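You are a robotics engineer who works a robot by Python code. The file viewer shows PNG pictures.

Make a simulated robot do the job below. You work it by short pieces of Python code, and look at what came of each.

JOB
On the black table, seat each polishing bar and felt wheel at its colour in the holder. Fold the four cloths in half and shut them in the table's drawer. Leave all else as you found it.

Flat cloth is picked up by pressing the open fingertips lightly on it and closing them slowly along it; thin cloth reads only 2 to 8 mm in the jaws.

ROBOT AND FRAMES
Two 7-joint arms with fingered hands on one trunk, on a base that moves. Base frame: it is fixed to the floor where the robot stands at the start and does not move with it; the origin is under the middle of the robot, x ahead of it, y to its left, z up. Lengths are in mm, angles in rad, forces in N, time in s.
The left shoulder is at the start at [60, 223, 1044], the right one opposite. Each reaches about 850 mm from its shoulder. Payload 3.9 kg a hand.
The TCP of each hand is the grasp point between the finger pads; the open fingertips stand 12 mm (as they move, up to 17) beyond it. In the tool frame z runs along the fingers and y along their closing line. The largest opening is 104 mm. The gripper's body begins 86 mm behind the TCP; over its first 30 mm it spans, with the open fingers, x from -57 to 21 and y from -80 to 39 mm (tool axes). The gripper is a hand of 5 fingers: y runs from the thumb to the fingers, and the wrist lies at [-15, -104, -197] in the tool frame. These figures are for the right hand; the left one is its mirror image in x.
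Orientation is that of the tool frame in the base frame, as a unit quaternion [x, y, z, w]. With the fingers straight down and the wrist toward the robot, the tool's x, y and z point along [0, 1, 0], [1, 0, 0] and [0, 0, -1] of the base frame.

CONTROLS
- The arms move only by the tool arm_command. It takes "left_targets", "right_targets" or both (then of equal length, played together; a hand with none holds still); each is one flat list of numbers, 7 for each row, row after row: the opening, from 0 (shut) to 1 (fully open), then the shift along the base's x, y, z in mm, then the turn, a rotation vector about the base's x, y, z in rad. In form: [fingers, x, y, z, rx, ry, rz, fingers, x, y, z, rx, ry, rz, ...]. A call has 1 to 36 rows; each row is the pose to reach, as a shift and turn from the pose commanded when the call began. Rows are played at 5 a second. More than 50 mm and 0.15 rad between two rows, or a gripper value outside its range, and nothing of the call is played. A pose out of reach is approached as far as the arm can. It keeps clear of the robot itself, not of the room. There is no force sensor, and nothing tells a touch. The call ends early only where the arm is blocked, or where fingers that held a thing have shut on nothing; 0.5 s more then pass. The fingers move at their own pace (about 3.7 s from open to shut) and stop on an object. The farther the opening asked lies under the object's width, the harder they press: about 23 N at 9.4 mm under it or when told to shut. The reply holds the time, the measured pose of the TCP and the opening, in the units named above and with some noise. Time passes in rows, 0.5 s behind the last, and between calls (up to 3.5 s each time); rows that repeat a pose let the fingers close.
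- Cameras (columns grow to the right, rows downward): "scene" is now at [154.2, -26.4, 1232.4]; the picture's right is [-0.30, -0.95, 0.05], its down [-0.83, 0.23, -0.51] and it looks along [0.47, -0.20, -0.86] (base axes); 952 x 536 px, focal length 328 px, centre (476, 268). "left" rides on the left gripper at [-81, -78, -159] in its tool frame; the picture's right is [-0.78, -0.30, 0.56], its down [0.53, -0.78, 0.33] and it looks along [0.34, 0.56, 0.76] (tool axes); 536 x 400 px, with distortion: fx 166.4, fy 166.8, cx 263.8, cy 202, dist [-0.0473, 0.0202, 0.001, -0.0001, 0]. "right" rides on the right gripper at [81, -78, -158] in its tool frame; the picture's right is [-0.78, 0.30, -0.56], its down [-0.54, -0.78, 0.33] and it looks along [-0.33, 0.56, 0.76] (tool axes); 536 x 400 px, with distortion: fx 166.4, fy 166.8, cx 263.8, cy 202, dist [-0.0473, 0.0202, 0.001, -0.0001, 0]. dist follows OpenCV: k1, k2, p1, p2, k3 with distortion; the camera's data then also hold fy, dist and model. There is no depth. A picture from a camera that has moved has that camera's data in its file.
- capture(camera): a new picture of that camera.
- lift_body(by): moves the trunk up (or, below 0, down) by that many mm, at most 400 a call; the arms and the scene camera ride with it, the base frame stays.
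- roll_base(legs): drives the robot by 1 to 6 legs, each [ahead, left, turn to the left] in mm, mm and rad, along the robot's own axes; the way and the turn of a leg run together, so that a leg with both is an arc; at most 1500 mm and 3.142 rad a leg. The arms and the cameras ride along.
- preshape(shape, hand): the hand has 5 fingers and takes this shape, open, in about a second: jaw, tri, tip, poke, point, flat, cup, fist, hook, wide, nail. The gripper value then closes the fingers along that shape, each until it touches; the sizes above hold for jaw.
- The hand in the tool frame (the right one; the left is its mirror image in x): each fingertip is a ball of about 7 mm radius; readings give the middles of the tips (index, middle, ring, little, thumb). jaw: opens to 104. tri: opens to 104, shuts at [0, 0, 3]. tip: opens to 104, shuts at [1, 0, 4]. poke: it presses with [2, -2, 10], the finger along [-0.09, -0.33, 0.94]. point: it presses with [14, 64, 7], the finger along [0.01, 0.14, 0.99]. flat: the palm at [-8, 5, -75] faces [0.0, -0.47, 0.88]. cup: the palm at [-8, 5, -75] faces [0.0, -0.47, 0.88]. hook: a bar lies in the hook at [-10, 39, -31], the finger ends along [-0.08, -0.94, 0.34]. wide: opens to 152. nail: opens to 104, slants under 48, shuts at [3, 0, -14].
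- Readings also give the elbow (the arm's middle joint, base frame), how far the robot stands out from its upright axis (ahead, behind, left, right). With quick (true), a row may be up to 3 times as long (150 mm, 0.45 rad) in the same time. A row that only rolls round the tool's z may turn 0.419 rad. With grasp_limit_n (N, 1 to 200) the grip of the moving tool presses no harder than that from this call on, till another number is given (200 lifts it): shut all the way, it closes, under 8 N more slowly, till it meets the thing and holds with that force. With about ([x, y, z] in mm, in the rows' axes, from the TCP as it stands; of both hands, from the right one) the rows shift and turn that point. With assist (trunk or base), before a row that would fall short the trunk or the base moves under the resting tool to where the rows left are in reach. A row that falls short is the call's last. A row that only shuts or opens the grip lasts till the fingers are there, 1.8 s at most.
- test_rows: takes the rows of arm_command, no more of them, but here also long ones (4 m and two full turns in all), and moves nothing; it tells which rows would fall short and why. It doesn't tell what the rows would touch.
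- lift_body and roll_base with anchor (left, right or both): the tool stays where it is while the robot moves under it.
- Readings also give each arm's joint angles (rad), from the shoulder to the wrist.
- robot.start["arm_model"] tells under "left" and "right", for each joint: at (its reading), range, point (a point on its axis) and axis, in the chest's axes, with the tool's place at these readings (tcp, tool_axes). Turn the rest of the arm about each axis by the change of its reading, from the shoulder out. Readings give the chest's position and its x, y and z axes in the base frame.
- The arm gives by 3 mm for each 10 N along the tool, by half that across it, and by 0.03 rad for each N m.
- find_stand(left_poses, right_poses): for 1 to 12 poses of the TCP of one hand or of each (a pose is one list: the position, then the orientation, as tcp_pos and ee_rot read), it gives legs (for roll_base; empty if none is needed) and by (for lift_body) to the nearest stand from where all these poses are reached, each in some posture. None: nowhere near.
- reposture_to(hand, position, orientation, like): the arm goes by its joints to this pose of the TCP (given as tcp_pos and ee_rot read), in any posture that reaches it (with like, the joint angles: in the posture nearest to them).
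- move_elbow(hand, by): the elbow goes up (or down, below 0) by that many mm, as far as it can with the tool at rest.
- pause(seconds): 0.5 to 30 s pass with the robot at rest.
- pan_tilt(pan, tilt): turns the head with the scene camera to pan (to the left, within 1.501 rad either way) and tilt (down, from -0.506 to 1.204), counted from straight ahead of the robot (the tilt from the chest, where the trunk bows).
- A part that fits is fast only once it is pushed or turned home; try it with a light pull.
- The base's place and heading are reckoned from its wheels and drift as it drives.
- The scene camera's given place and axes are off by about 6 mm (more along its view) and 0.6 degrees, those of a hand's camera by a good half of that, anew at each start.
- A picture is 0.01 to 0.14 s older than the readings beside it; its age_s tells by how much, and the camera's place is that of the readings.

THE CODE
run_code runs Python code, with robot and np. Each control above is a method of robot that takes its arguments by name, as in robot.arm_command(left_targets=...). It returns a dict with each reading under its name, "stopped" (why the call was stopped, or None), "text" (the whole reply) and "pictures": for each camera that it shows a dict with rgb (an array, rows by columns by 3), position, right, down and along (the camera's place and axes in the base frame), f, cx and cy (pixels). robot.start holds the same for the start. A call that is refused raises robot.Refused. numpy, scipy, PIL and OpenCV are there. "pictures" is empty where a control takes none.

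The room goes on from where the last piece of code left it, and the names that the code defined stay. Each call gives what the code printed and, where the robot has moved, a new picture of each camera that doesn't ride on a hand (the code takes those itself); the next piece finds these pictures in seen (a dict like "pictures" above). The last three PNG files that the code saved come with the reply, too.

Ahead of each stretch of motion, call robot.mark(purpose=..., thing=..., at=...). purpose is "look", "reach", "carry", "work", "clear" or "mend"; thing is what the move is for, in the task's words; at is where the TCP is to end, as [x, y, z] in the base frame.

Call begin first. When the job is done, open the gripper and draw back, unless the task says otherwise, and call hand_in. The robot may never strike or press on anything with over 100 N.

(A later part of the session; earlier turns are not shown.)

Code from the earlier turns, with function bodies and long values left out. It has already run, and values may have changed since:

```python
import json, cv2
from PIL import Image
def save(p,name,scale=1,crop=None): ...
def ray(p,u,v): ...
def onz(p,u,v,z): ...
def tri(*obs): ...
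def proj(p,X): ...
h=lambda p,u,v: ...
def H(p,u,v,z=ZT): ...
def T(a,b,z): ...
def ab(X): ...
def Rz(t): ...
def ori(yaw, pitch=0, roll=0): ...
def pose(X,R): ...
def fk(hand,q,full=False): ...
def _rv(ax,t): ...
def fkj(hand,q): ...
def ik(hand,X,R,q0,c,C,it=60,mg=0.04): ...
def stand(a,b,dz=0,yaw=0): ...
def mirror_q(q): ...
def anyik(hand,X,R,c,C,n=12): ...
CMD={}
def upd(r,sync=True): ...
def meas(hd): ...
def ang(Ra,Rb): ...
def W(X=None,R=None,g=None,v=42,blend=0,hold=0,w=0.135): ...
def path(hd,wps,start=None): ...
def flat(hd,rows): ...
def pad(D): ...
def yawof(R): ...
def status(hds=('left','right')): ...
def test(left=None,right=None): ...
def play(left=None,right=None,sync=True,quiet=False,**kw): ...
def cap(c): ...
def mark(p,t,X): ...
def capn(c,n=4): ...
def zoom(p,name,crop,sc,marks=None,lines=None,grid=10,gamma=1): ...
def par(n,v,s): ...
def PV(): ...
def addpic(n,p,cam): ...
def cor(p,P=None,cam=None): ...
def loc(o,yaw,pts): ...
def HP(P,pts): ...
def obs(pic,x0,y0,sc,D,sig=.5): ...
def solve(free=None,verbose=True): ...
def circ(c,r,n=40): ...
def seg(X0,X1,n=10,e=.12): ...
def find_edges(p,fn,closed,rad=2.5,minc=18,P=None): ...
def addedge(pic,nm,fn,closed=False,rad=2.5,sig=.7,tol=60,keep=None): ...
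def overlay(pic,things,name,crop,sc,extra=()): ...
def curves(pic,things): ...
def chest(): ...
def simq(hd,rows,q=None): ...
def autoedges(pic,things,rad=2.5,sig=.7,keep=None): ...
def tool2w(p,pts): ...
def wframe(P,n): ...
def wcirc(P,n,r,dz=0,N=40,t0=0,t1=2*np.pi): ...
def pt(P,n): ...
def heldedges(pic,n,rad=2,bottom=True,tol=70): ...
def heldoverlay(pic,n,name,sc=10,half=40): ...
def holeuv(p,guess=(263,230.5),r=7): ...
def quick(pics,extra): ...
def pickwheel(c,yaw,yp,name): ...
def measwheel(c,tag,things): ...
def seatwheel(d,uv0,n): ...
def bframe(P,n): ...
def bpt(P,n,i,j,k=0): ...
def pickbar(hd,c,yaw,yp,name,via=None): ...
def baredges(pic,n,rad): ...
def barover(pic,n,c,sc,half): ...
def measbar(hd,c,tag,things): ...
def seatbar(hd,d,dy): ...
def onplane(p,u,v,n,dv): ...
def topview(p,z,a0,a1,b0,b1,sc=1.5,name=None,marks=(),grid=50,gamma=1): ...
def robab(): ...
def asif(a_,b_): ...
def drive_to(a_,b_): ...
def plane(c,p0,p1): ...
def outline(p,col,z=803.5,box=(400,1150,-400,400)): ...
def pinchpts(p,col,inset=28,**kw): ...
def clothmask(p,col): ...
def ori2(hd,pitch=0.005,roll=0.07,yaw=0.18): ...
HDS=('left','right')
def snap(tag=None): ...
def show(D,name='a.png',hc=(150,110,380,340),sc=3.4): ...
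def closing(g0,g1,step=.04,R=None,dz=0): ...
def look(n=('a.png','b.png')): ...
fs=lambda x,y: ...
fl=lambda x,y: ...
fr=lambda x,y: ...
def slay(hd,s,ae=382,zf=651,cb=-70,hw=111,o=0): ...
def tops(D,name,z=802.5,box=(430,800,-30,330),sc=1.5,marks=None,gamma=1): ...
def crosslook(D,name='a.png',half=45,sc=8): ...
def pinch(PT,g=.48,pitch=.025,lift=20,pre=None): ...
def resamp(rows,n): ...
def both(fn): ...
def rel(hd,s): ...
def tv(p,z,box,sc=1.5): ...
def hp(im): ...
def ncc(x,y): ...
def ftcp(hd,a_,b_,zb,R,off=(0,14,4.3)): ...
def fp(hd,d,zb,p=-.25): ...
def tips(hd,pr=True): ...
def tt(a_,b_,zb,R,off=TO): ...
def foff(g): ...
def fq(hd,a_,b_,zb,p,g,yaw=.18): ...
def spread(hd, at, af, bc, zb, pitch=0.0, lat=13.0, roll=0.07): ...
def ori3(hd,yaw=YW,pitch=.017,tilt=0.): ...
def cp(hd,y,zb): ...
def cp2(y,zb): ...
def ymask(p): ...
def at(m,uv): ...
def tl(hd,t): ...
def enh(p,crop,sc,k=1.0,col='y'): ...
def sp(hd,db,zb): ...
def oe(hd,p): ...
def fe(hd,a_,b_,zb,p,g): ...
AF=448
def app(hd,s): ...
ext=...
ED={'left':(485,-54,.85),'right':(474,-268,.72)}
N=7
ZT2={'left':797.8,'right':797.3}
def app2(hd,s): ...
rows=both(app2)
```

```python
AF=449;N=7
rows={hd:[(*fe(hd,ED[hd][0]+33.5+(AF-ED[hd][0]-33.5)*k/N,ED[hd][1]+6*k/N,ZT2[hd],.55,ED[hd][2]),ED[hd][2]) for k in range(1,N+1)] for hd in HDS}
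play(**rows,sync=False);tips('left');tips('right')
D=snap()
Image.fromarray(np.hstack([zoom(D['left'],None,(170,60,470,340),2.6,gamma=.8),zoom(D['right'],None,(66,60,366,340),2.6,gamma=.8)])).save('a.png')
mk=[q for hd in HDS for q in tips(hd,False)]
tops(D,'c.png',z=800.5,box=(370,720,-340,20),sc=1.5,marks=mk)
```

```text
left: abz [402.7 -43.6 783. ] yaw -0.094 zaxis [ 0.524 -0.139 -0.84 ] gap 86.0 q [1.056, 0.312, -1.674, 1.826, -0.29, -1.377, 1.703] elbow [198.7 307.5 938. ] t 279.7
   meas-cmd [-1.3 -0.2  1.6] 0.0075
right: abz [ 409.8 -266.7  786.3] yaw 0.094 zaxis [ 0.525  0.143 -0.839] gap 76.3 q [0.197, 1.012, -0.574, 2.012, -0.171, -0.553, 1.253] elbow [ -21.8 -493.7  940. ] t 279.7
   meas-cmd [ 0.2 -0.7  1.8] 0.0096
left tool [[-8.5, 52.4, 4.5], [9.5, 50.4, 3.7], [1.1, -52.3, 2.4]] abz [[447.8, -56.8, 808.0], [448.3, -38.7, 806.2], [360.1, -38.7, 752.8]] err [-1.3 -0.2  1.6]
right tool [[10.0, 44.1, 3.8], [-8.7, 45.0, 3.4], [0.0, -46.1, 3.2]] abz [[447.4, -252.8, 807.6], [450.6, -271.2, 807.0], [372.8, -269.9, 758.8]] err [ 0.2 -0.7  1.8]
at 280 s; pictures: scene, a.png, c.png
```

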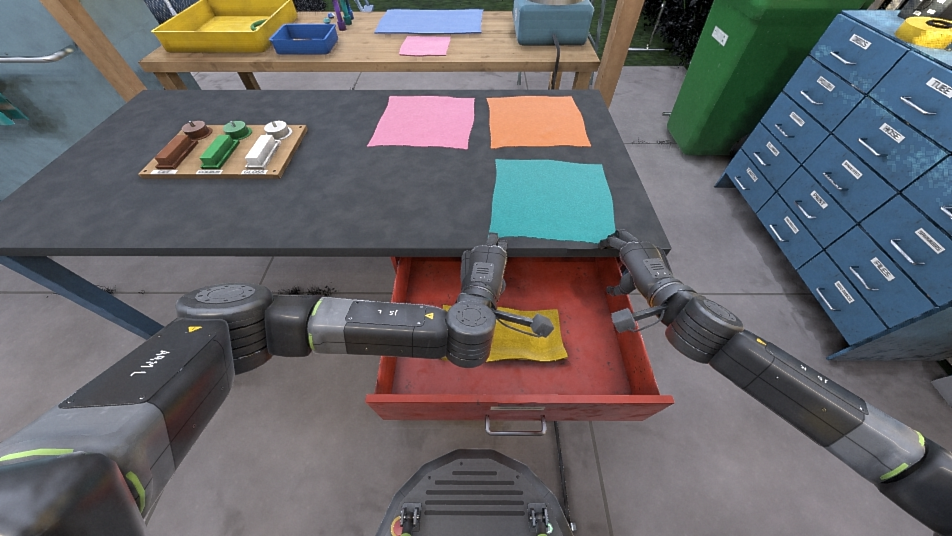

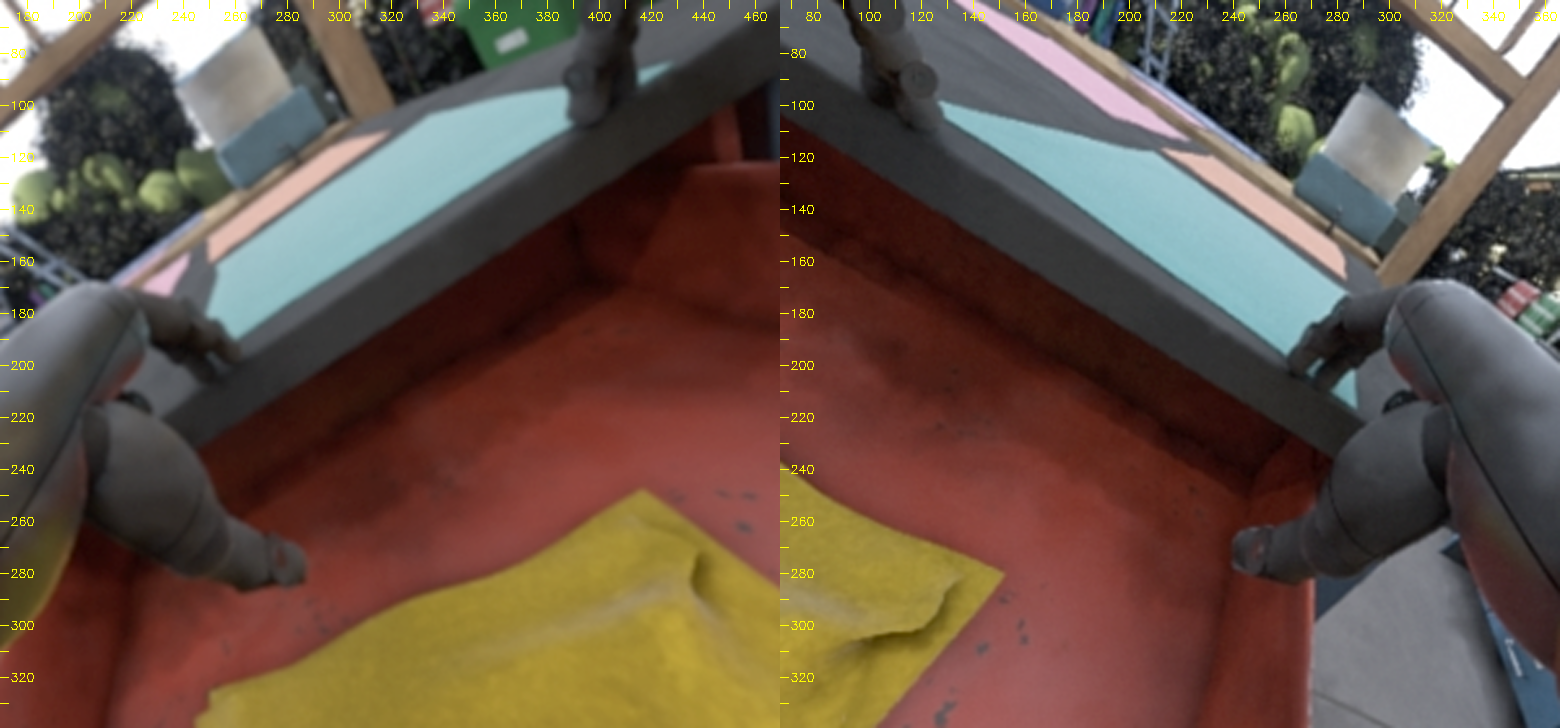

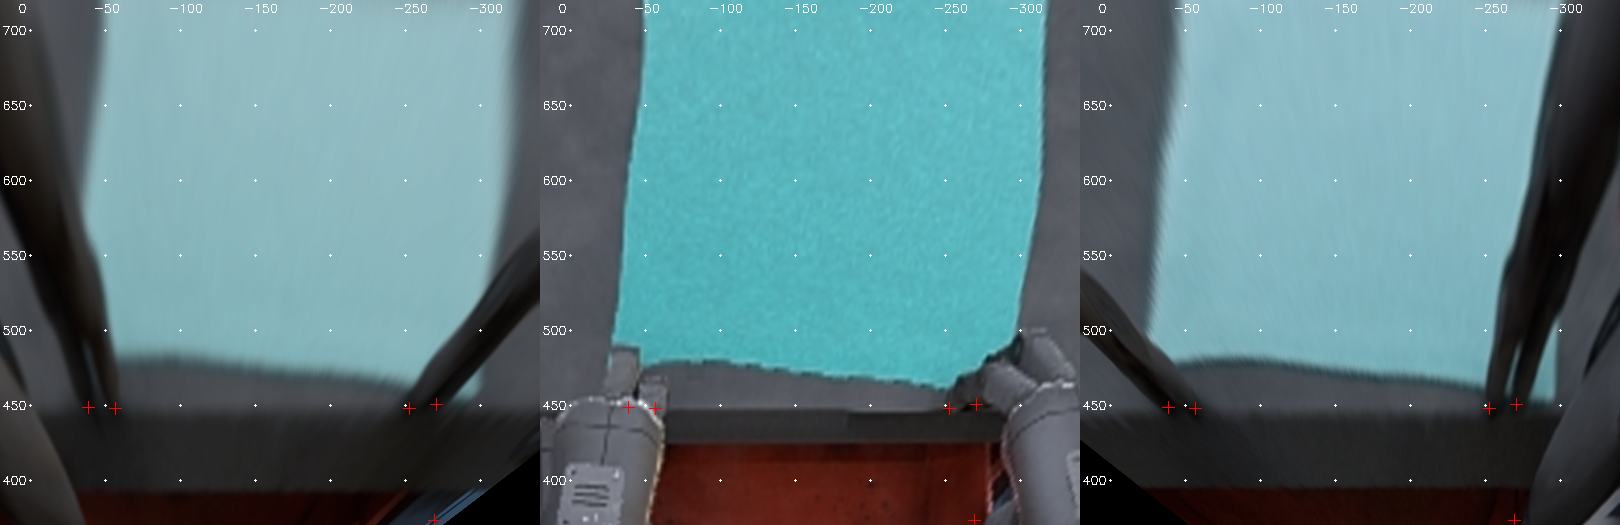

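```python
ED={'left':(479,-56,.85),'right':(456,-268,.72)};ZT2={'left':794.3,'right':793.8}
rows=both(lambda hd,s:[W(fe(hd,452,ED[hd][1]+5,806,.55,ED[hd][2])[0],v=12,blend=4),W(fe(hd,ED[hd][0]+30,ED[hd][1],807,.55,ED[hd][2])[0],v=18,blend=6),W(fe(hd,ED[hd][0]+33.5,ED[hd][1],ZT2[hd],.55,ED[hd][2])[0],v=4)])
DD={'left':25,'right':16}
for hd in HDS:rows[hd]+=[(*fe(hd,ED[hd][0]+33.5-DD[hd]*k/5,ED[hd][1],ZT2[hd],.55,ED[hd][2]),ED[hd][2]) for k in range(1,6)]
play(**rows,sync=False);tips('left');tips('right')
D=snap()
mk=[q for hd in HDS for q in tips(hd,False)]
tops(D,'c.png',z=800.5,box=(400,760,-340,20),sc=1.5,marks=mk)
```

```text
left: abz [443.3 -52.  782.6] yaw -0.094 zaxis [ 0.53  -0.14  -0.836] gap 88.2 q [1.073, 0.272, -1.63, 1.682, -0.265, -1.265, 1.691] elbow [204.8 294.3 943. ] t 282.6
   meas-cmd [ 0.9 -0.5  4.7] 0.0151
right: abz [ 435.9 -272.5  785. ] yaw 0.095 zaxis [ 0.53   0.144 -0.836] gap 78.5 q [0.291, 0.988, -0.623, 1.923, -0.129, -0.511, 1.225] elbow [  -4.3 -488.9  938. ] t 282.6
   meas-cmd [ 1.7 -0.4  4. ] 0.0155
left tool [[-8.5, 52.4, 4.5], [8.1, 53.4, 4.3], [1.1, -52.3, 2.4]] abz [[488.3, -65.1, 807.9], [491.4, -48.8, 807.4], [401.0, -47.1, 752.1]] err [ 0.9 -0.5  4.7]
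right tool [[7.8, 45.3, 3.9], [-8.6, 48.4, 3.8], [0.0, -46.1, 3.2]] abz [[474.7, -260.6, 807.0], [479.6, -276.5, 807.4], [399.0, -275.7, 757.3]] err [ 1.7 -0.4  4. ]
at 283 s; pictures: scene, c.png
```

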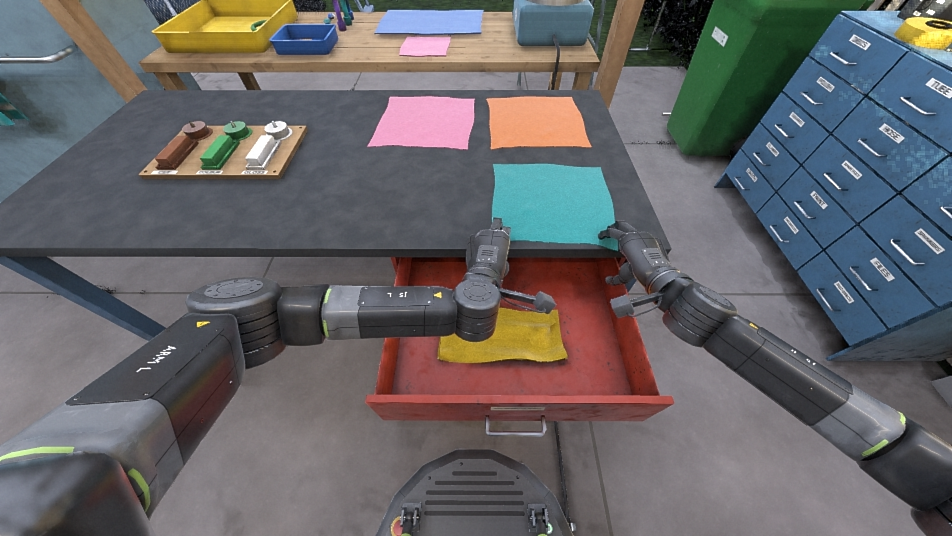

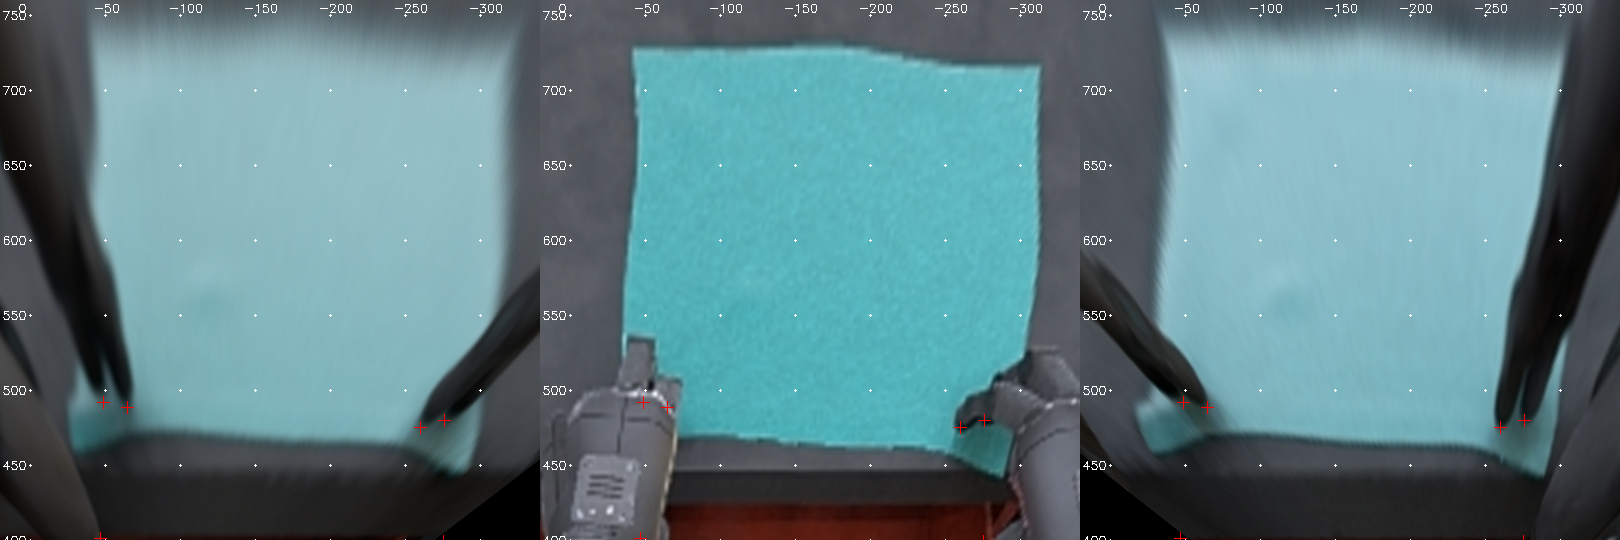

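```python
A0={hd:ED[hd][0]+33.5-DD[hd] for hd in HDS};AF=445.5;N=8
rows={hd:[(*fe(hd,A0[hd]+(AF-A0[hd])*k/N,ED[hd][1],ZT2[hd]+(0 if k<N else 1.5),.55,ED[hd][2]),ED[hd][2]) for k in range(1,N+1)] for hd in HDS}
play(**rows,sync=False);tips('left');tips('right')
D=snap()
Image.fromarray(np.hstack([zoom(D['left'],None,(200,60,460,300),3,gamma=.8),zoom(D['right'],None,(76,60,336,300),3,gamma=.8)])).save('a.png')
zoom(D['scene'],'b.png',(460,200,660,300),7);
```

```text
left: abz [401.3 -51.6 783.7] yaw -0.089 zaxis [ 0.533 -0.139 -0.835] gap 84.6 q [1.047, 0.286, -1.674, 1.806, -0.302, -1.389, 1.703] elbow [198.1 298.3 936. ] t 284.9
   meas-cmd [ 0.9 -0.2  4.3] 0.018
right: abz [ 407.2 -272.1  787. ] yaw 0.099 zaxis [ 0.529  0.143 -0.837] gap 75.6 q [0.169, 1.025, -0.553, 2.012, -0.19, -0.532, 1.272] elbow [ -26.6 -495.5  943. ] t 284.9
   meas-cmd [ 1.  -0.1  4.5] 0.015
left tool [[-8.0, 49.4, 3.8], [9.4, 49.5, 3.9], [1.1, -52.3, 2.4]] abz [[443.5, -63.7, 808.1], [446.0, -46.6, 806.7], [359.1, -47.0, 753.1]] err [ 0.9 -0.2  4.3]
right tool [[8.7, 43.1, 3.4], [-8.3, 44.5, 3.6], [0.0, -46.1, 3.2]] abz [[443.7, -259.5, 808.2], [447.5, -276.1, 807.5], [370.3, -275.5, 759.3]] err [ 1.  -0.1  4.5]
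at 285 s; pictures: scene, a.png, b.png
```

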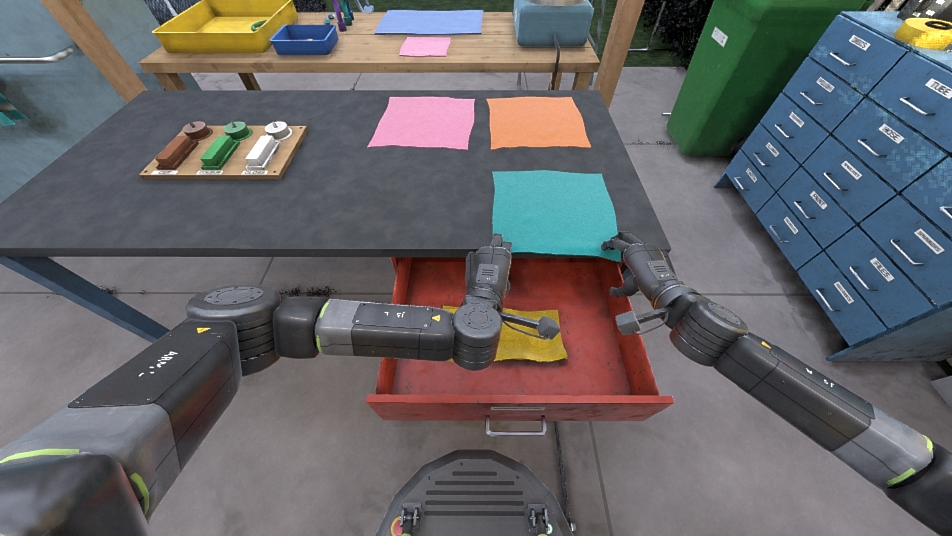

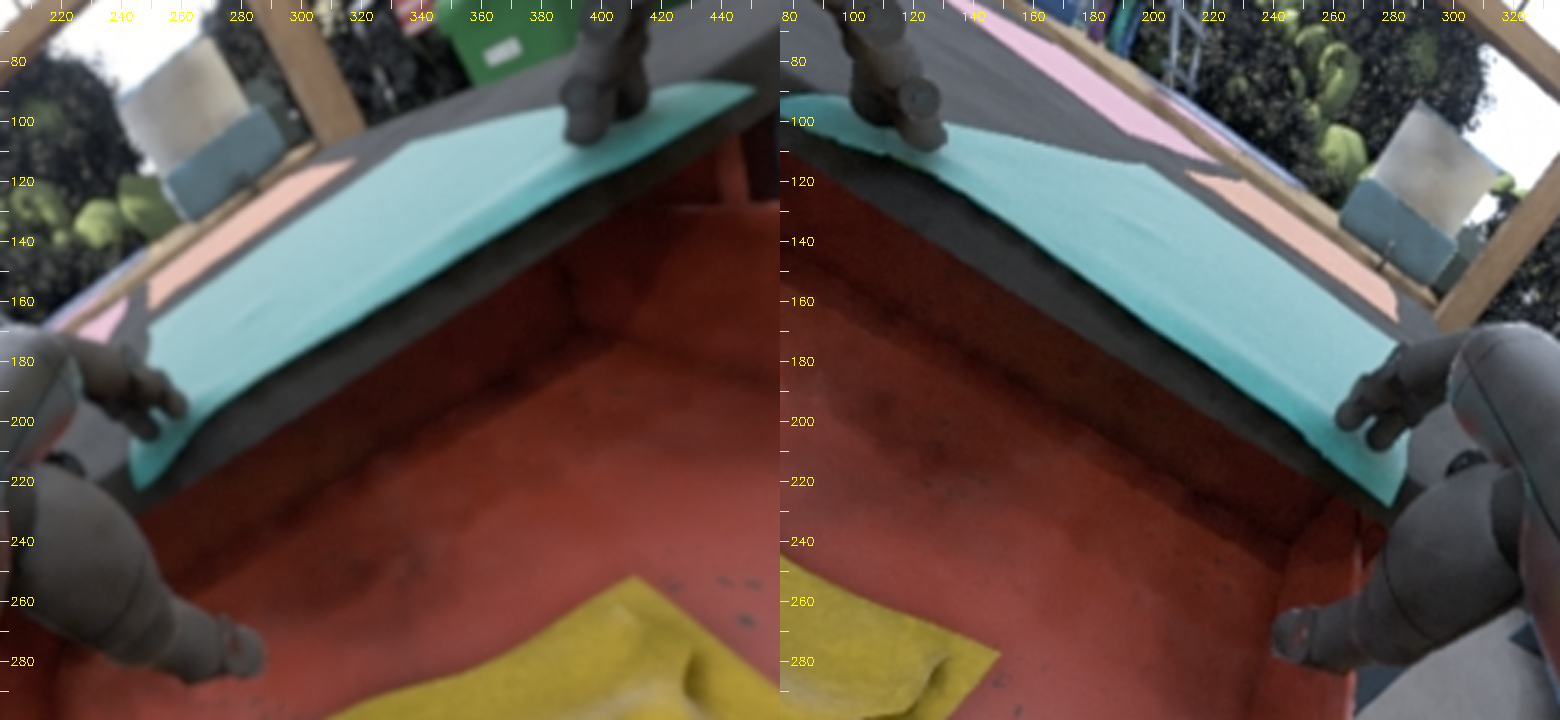

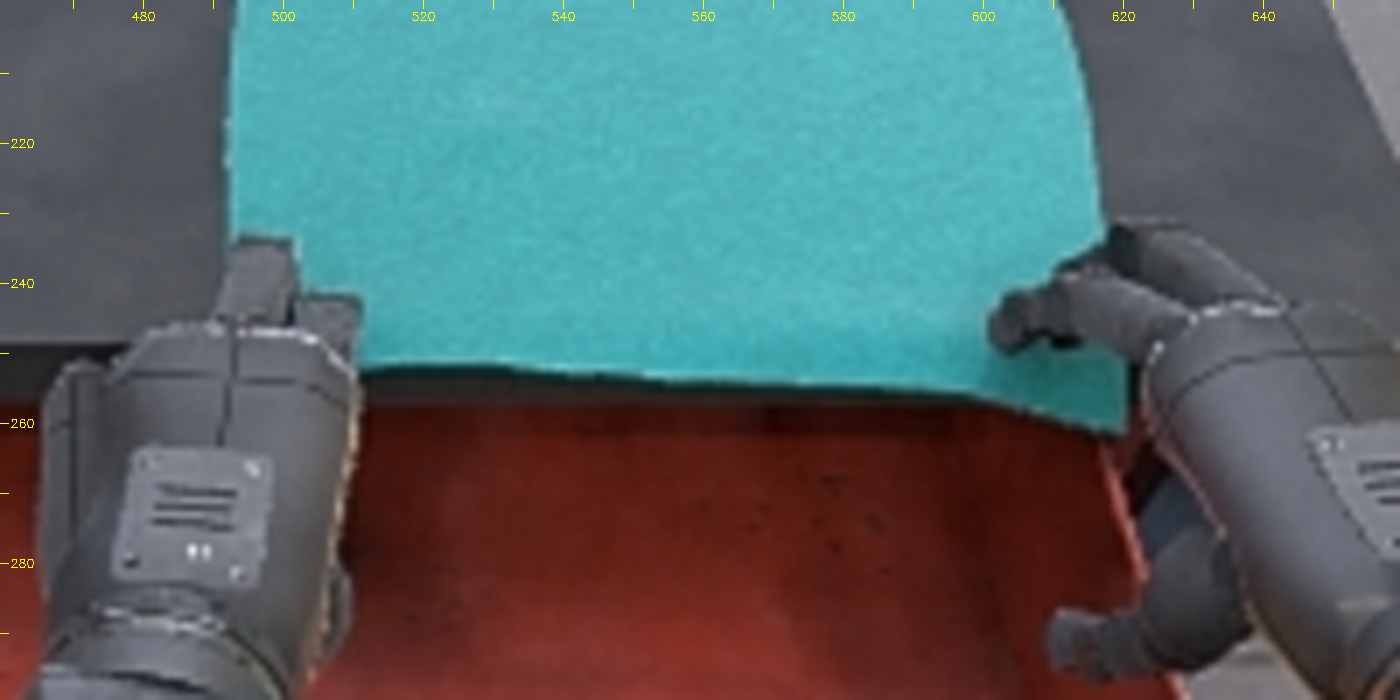

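```python
D={c:capn(c,3) for c in('scene','left','right')}
for c in D:D[c]['cam']=c
S_,L_,R_=[cor(D[c]) for c in('scene','left','right')]
print('cr',[ab(tri((S_,620,261),(L_,451,90),(R_,279,228.5))[0]),tri((S_,620,261),(L_,451,90),(R_,279,228.5))[1]])
def tmask(p):
    im=cv2.GaussianBlur(p['rgb'].astype(np.float32),(0,0),.6);return (im[...,1]+im[...,2])/2-im[...,0]
mS,mL,mR=tmask(S_),tmask(L_),tmask(R_)
def lower(m,u,v0,v1,th):
    col=m[v0:v1,u];k=np.where(col>th)[0]
    if not len(k):return None
    i=k.max();return v0+i+(col[i]-th)/(col[i]-col[i+1])
def edge3d(Pa,ma,us,vr,Pb,mb,th=18,zs=np.arange(755,815,.5)):
    for u in us:
        v=lower(ma,u,*vr,th)
        if v is None:continue
        Xs=np.array([onz(Pa,u,v,z) for z in zs]);w=at(mb,proj(Pb,Xs))>th;k=np.where(w[1:]!=w[:-1])[0]
        print(u,round(v,1),[ab(Xs[j]).round().tolist() for j in k])
edge3d(S_,mS,range(514,620,12),(235,270),L_,mL)
print();edge3d(L_,mL,[247,252,258,264,272,285],(185,240),R_,mR,zs=np.arange(770,810,.25))
zoom(D['right'],'a.png',(40,70,160,150),9,gamma=.8);print(ab(L_['position']),ab(R_['position']))
print(outline(D['scene'],'t',z=800.5)[:,0].max())
```

```text
cr [array([ 419.5, -290. ,  795.6]), [0.6, 0.6, 0.8]]
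514 253.3 [[434.0, -78.0, 801.0]]
526 252.9 [[434.0, -102.0, 802.0]]
538 253.9 [[432.0, -126.0, 801.0]]
550 254.6 [[432.0, -150.0, 800.0]]
562 255.2 [[431.0, -174.0, 799.0]]
574 255.6 [[430.0, -198.0, 799.0]]
586 255.9 [[430.0, -223.0, 798.0]]
598 256.6 [[430.0, -248.0, 796.0], [417.0, -240.0, 812.0]]
610 259.2 [[424.0, -271.0, 795.0]]

247 222.4 [[446.0, -27.0, 784.0], [422.0, -36.0, 796.0]]
252 219.2 [[427.0, -42.0, 794.0], [412.0, -47.0, 800.0]]
258 211.6 [[437.0, -52.0, 793.0], [400.0, -62.0, 810.0]]
264 203.5 [[506.0, -51.0, 770.0], [505.0, -51.0, 770.0], [431.0, -66.0, 800.0]]
272 196.7 [[460.0, -76.0, 791.0], [455.0, -76.0, 792.0], [440.0, -78.0, 798.0], [415.0, -81.0, 808.0]]
285 187.1 [[426.0, -99.0, 806.0], [422.0, -99.0, 807.0]]
[ 239.4 -103.5  879. ] [ 245.3 -222.5  883. ]
707.0
at 285 s; pictures: a.png
```

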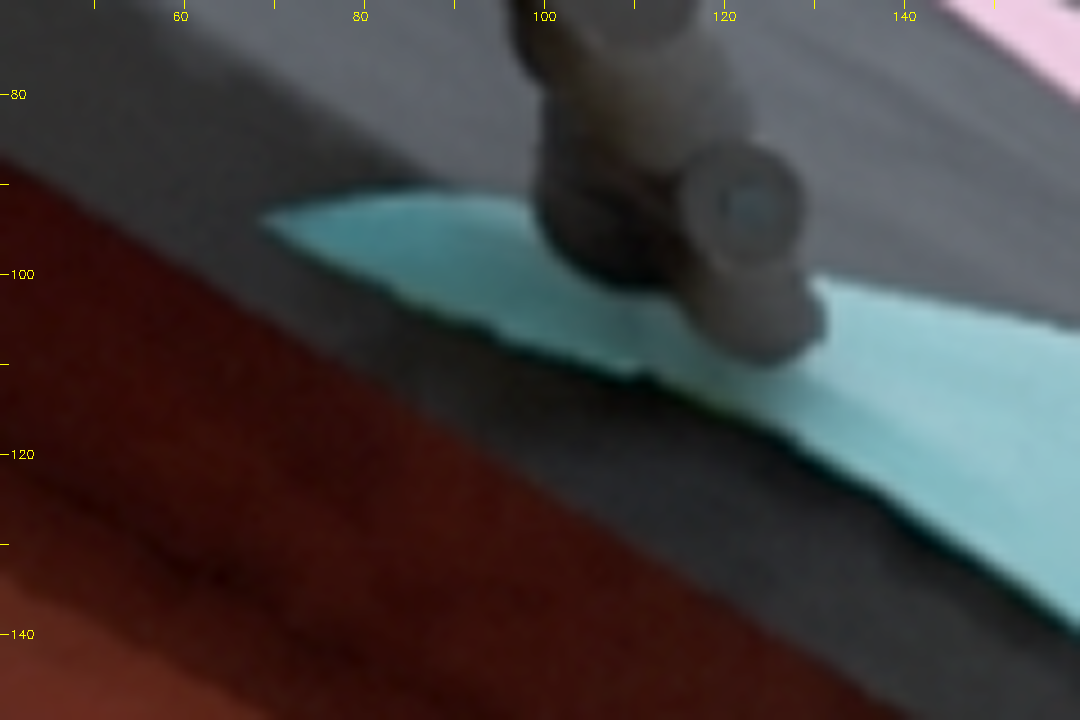

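```python
def edgepinch(PB,G0,p0=.55,p1=.85,af=443.5,zb=800.8):
    n=int(np.ceil(max(G0.values())/.052));rows={}
    for hd in HDS:
        rw=[(*fe(hd,af+2,PB[hd],zb+4,p0,G0[hd]),G0[hd])]
        for k in range(1,n+1):
            g=G0[hd]*(1-k/n);p=p0+(p1-p0)*min(1,k/6);h=4*min(1,g/.2)
            rw.append((*fe(hd,af+h/2,PB[hd],zb+h,p,max(g-.03,-.03)),g if g>.12 else 0))
        rows[hd]=rw+[rw[-1]]*2
    return rows
PB={'left':-55,'right':-268}
rows=edgepinch(PB,{'left':.85,'right':.72})
print([ab(rows[hd][-1][0]) for hd in HDS])
if 'every row' in test(**rows):
    mark('reach','teal cloth: pinch its near edge',rows['left'][-1][0])
    r=play(**rows,sync=False);tips('left');tips('right')
    D=snap()
    Image.fromarray(np.hstack([zoom(D['left'],None,(200,60,460,300),3,gamma=.8),zoom(D['right'],None,(76,60,336,300),3,gamma=.8)])).save('a.png')
    crosslook(D,'b.png',sc=7)
```

```text
[array([437.3, -54.1, 806.3]), array([ 437.3, -268.9,  806.3])]
20 rows: every row is in reach
left fingertips at the last pose, as now bent (base frame): [[455.0, -142.0, 844.0], [459.0, -124.0, 842.0], [386.0, -84.0, 837.0], [384.0, -71.0, 841.0], [391.0, -114.0, 766.0]]
right fingertips at the last pose, as now bent (base frame): [[420.0, -327.0, 838.0], [420.0, -345.0, 837.0], [342.0, -361.0, 836.0], [336.0, -372.0, 840.0], [361.0, -334.0, 770.0]]
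left: abz [435.6 -54.1 809. ] yaw -0.121 zaxis [ 0.749 -0.137 -0.649] gap 0.0 q [1.042, 0.257, -1.73, 1.686, -0.62, -1.375, 1.803] elbow [198.5 289.3 932. ] t 289.6
   meas-cmd [-1.6 -0.   2.7] 0.0073
right: abz [ 435.8 -269.5  807.3] yaw 0.128 zaxis [ 0.745  0.142 -0.651] gap 0.0 q [0.023, 0.737, -0.295, 1.901, -0.67, -0.283, 1.381] elbow [ -55.2 -437.3  873. ] t 289.6
   meas-cmd [-1.5 -0.6  1. ] 0.0056
left tool [[-10.0, 2.4, 4.9], [7.1, 4.0, 5.6], [0.2, -8.8, 5.0]] abz [[439.3, -64.8, 807.9], [443.5, -48.2, 808.2], [433.8, -53.9, 799.1]] err [-1.6 -0.   2.7]
right tool [[8.6, -0.1, 4.2], [-8.6, 3.9, 4.6], [0.3, -4.6, 2.6]] abz [[437.5, -260.5, 804.7], [443.2, -277.0, 807.0], [434.7, -269.2, 802.1]] err [-1.5 -0.6  1. ]
at 290 s; pictures: scene, a.png, b.png
```

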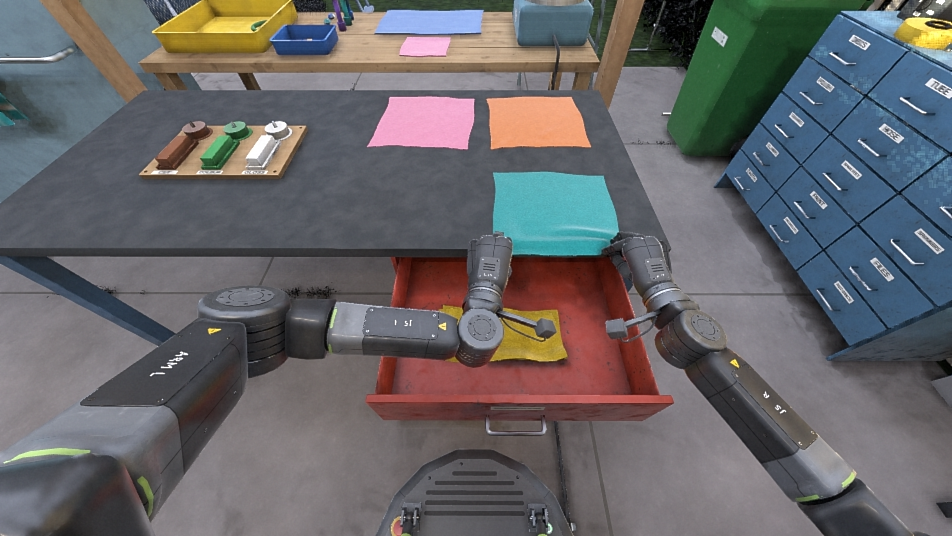

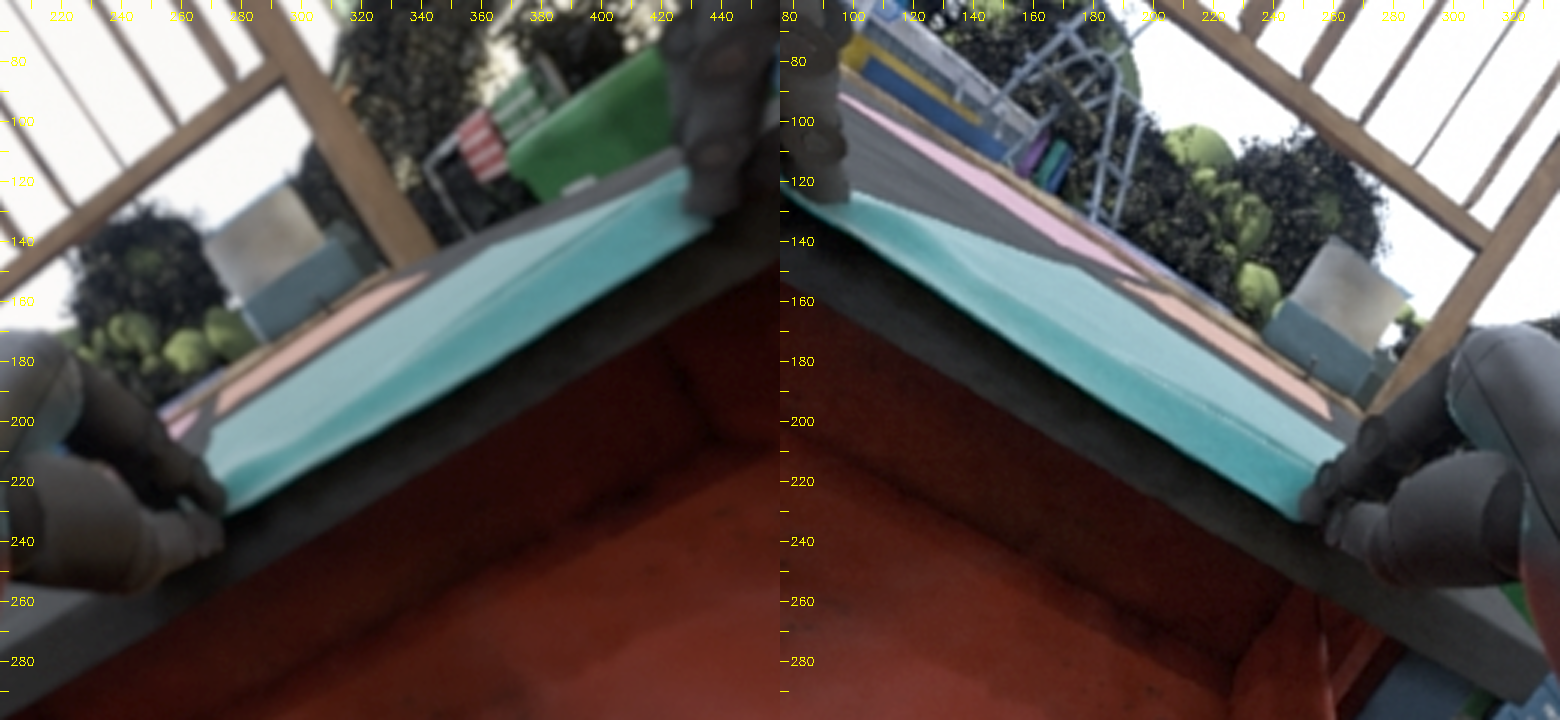

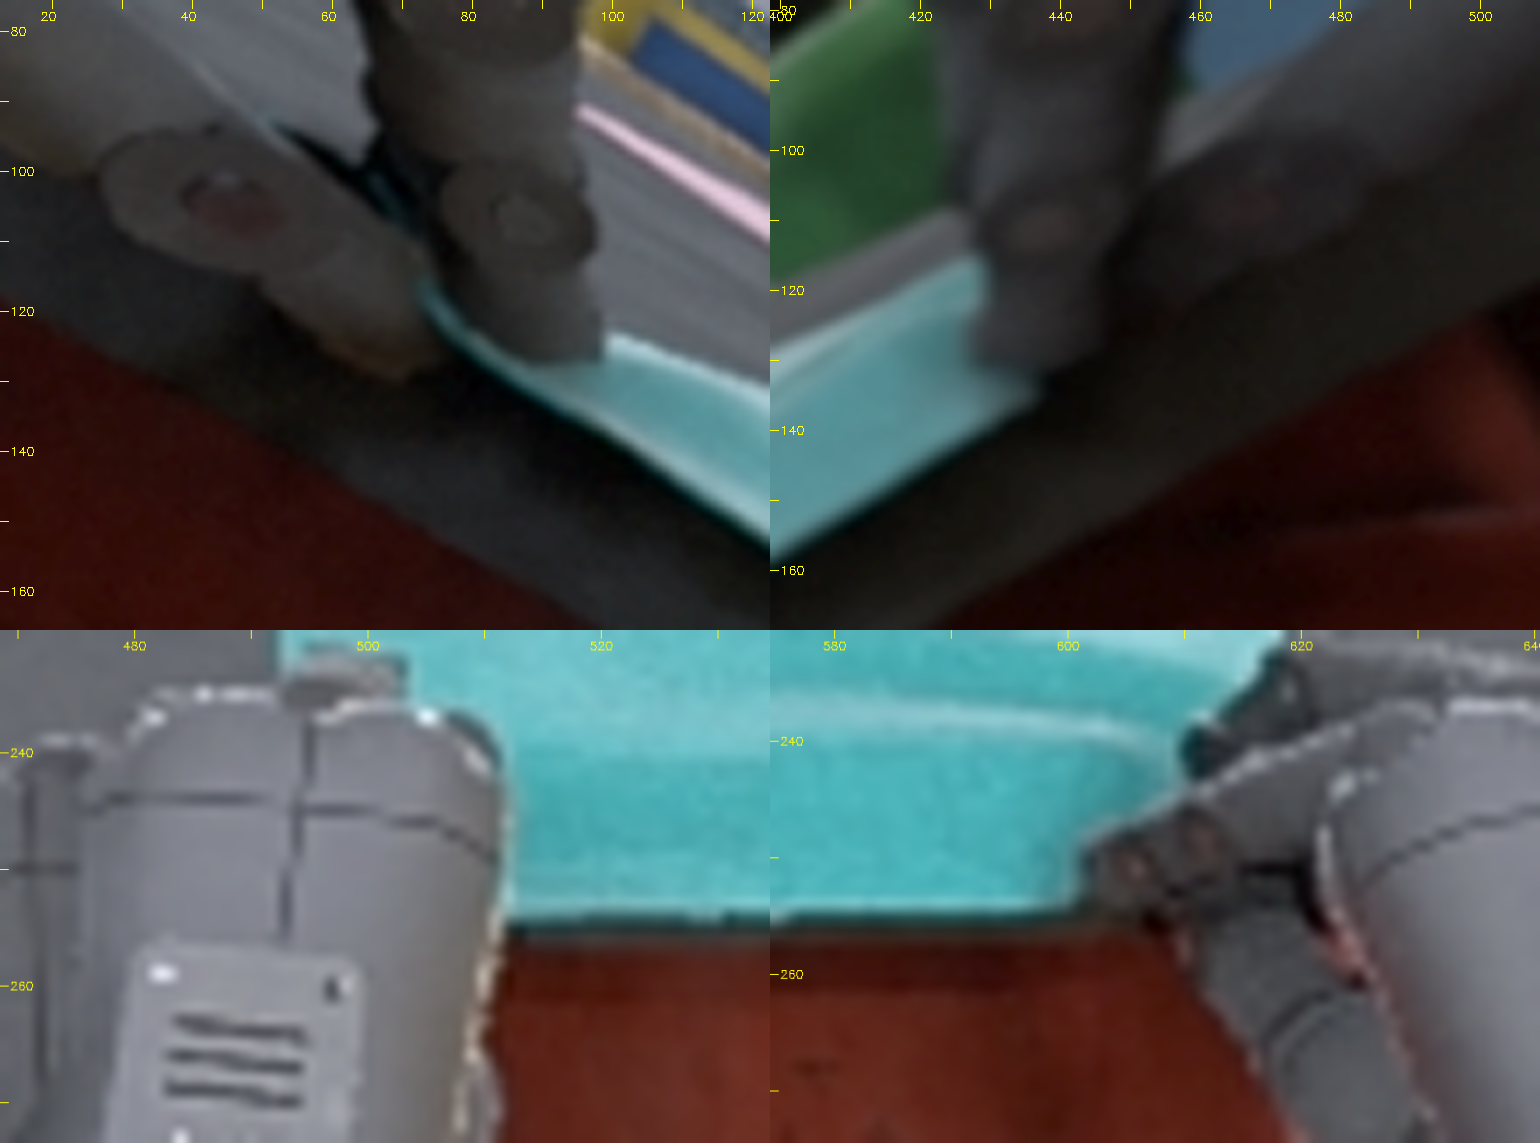

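```python
PB={hd:ab(CMD[hd][0])[1] for hd in HDS}
rows=both(lambda hd,s:[W(T(436,PB[hd],820),v=7,blend=5),W(T(438,PB[hd]+5,860),oe(hd,.72),v=14)])
mark('work','teal cloth: lift it by its edge',rows['left'][-1][0])
r=play(**rows,sync=False);tips('left');tips('right')
D=snap()
Image.fromarray(np.hstack([zoom(D['left'],None,(200,60,480,320),2.8,gamma=.8),zoom(D['right'],None,(56,60,336,320),2.8,gamma=.8)])).save('a.png')
crosslook(D,'b.png',sc=7)
```

```text
left: abz [436.7 -48.9 860.5] yaw -0.111 zaxis [ 0.655 -0.136 -0.743] gap 0.0 q [1.154, 0.302, -1.63, 1.854, -0.337, -1.407, 1.648] elbow [216.4 304.3 965. ] t 292.4
   meas-cmd [-1.3  0.2  0.5] 0.006
right: abz [ 437.6 -264.1  860.4] yaw 0.103 zaxis [ 0.652  0.141 -0.745] gap 0.0 q [0.264, 1.019, -0.522, 2.072, -0.225, -0.569, 1.281] elbow [  -9.4 -494.8  945. ] t 292.4
   meas-cmd [-0.4 -0.2  0.4] 0.0028
left tool [[-10.1, 2.4, 4.2], [9.0, 1.5, 4.8], [-1.3, -6.8, 3.7]] abz [[439.7, -59.6, 859.4], [442.4, -40.8, 857.5], [433.9, -50.1, 853.3]] err [-1.3  0.2  0.5]
right tool [[10.3, -1.0, 2.6], [-8.3, 4.3, 4.7], [0.1, -2.6, 1.6]] abz [[437.0, -253.6, 858.4], [445.1, -271.3, 859.3], [436.7, -264.0, 857.5]] err [-0.4 -0.2  0.4]
at 292 s; pictures: scene, a.png, b.png
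```

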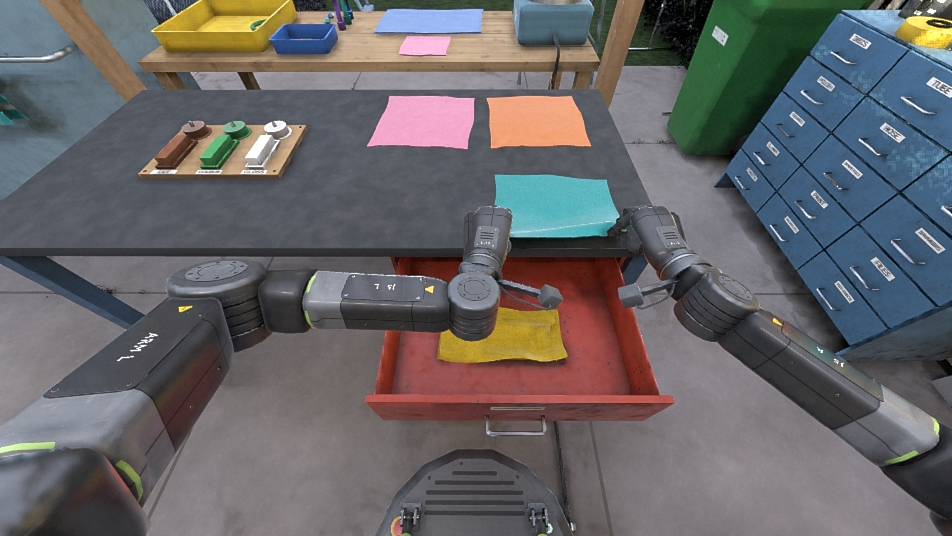

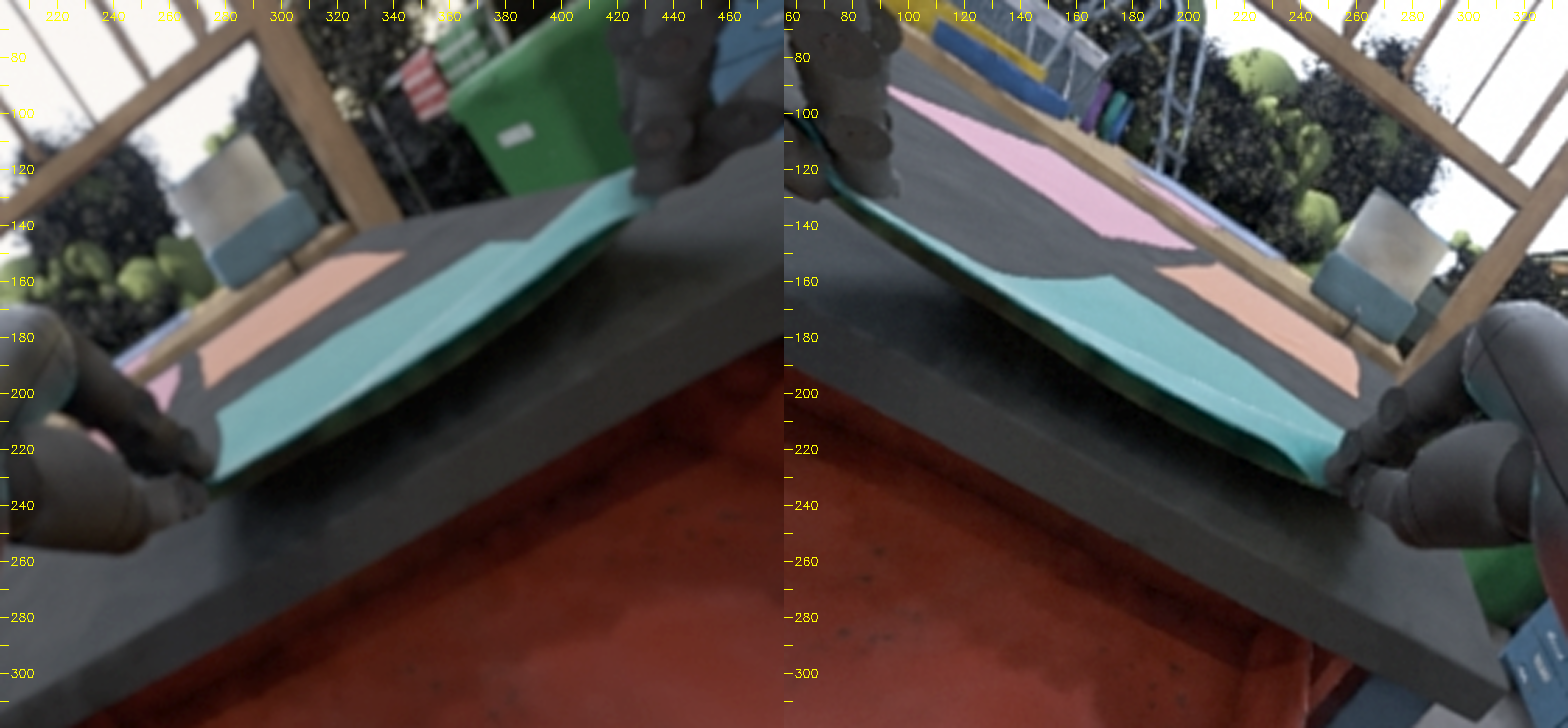

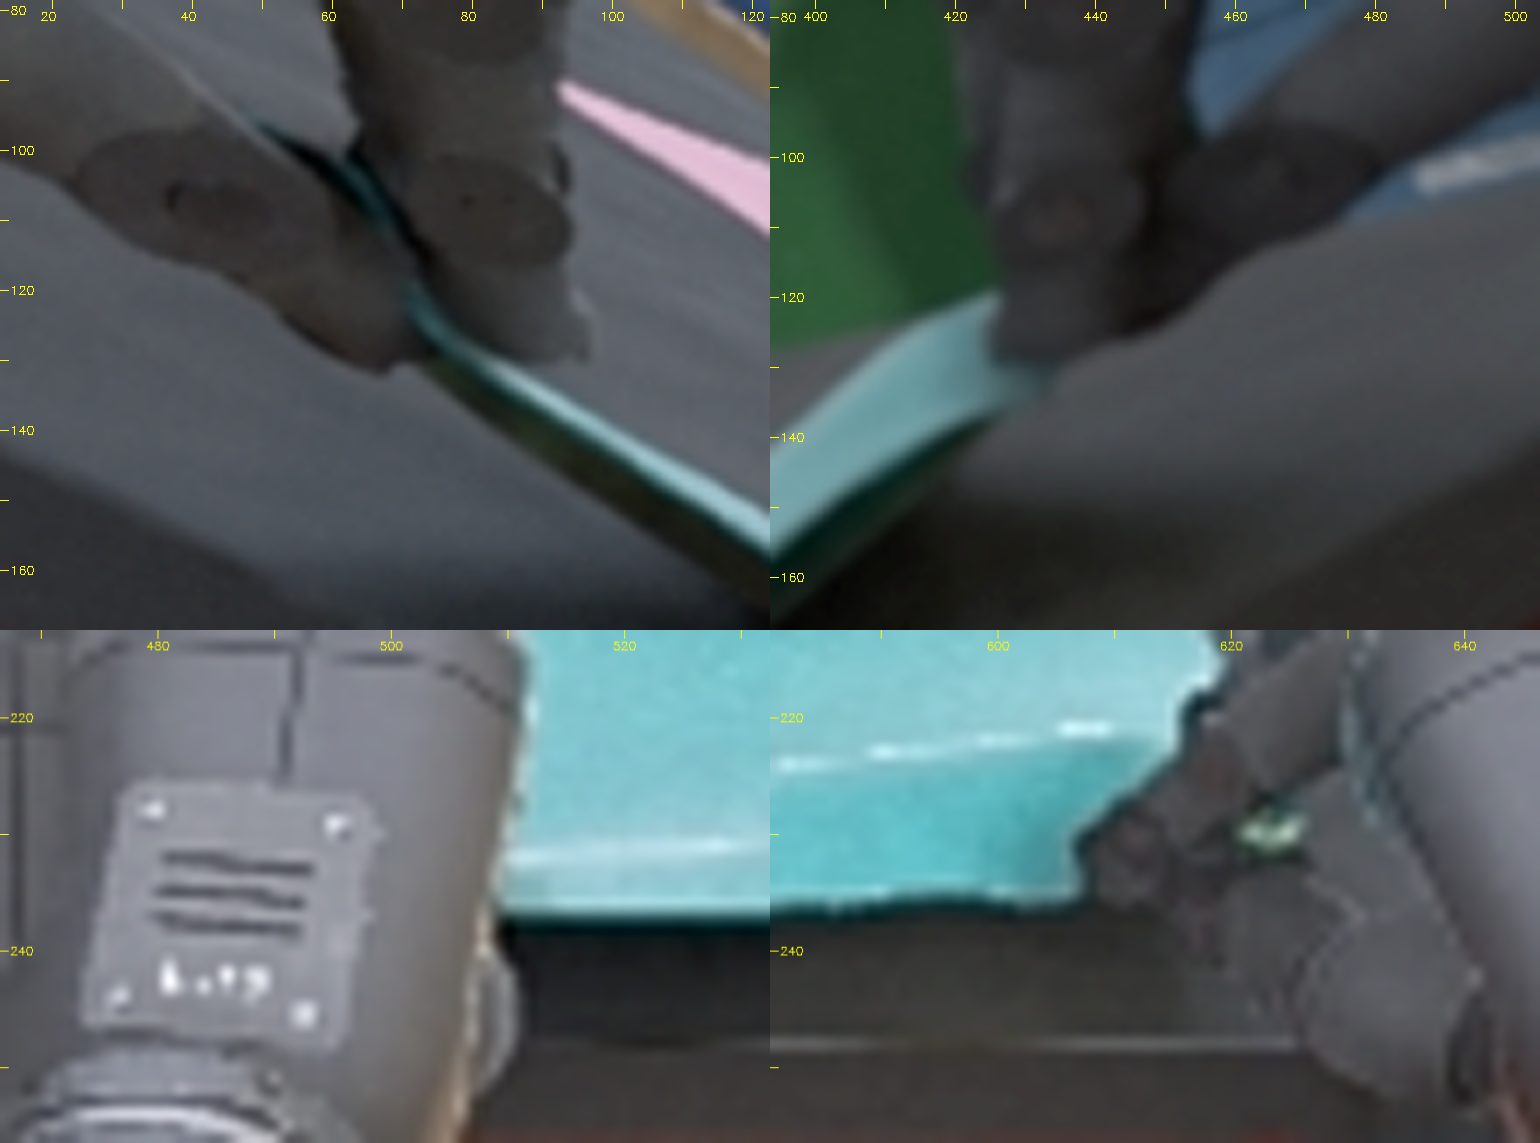

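```python
HW=107.4;c0=-156.5;cb=-54
rows=both(lambda hd,s:[W(T(478,c0+12+s*HW,965),oe(hd,.5),v=24,blend=35),W(T(466,c0+55+s*HW,1062),oe(hd,.3),v=22,blend=25),W(T(428,cb-8+s*HW,1078),oe(hd,.2),v=16,blend=18),W(T(424,cb+s*HW,1020),oe(hd,.12),v=17,blend=25),W(T(436,cb+s*HW,952),oe(hd,.03),v=16)])
if 'every row' in test(**rows):
    mark('carry','teal cloth',rows['left'][-1][0])
    r=play(**rows,sync=False);tips('left');tips('right')
    D=snap()
    Image.fromarray(np.hstack([zoom(D['left'],None,(230,100,536,400),2.6),zoom(D['right'],None,(0,100,306,400),2.6)])).save('a.png')
    zoom(D['scene'],'b.png',(400,170,640,380),5);
```

```text
21 rows: every row is in reach
left fingertips at the last pose, as now bent (base frame): [[437.0, -27.0, 950.0], [442.0, -9.0, 947.0], [439.0, 18.0, 1015.0], [441.0, 30.0, 1018.0], [431.0, -16.0, 949.0]]
right fingertips at the last pose, as now bent (base frame): [[404.0, -218.0, 951.0], [408.0, -236.0, 947.0], [395.0, -262.0, 1013.0], [392.0, -274.0, 1016.0], [402.0, -228.0, 950.0]]
left: abz [434.9  53.6 952.8] yaw -0.082 zaxis [ 0.029 -0.136 -0.99 ] gap 0.0 q [1.401, 0.529, -1.176, 1.876, 0.846, -1.489, 1.166] elbow [ 222.2  375.1 1053. ] t 297.2
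   meas-cmd [-1.1  0.2  0.8] 0.0046
right: abz [ 435.1 -161.4  952.1] yaw 0.082 zaxis [ 0.03   0.142 -0.989] gap 0.0 q [1.189, 0.777, -0.888, 1.958, 0.901, -1.47, 0.913] elbow [ 165.  -439.4 1020. ] t 297.2
   meas-cmd [-0.9  0.   0.1] 0.0031
left tool [[-10.1, 2.4, 4.2], [9.0, 1.5, 4.8], [-1.3, -6.8, 3.7]] abz [[436.5, 42.9, 950.1], [437.3, 61.8, 946.9], [428.1, 52.4, 949.0]] err [-1.1  0.2  0.8]
right tool [[10.3, -1.0, 2.6], [-8.3, 4.3, 4.7], [-0.1, 0.0, 1.7]] abz [[433.3, -150.9, 950.9], [440.2, -168.5, 946.5], [435.2, -161.2, 950.4]] err [-0.9  0.   0.1]
at 298 s; pictures: scene, a.png, b.png
```

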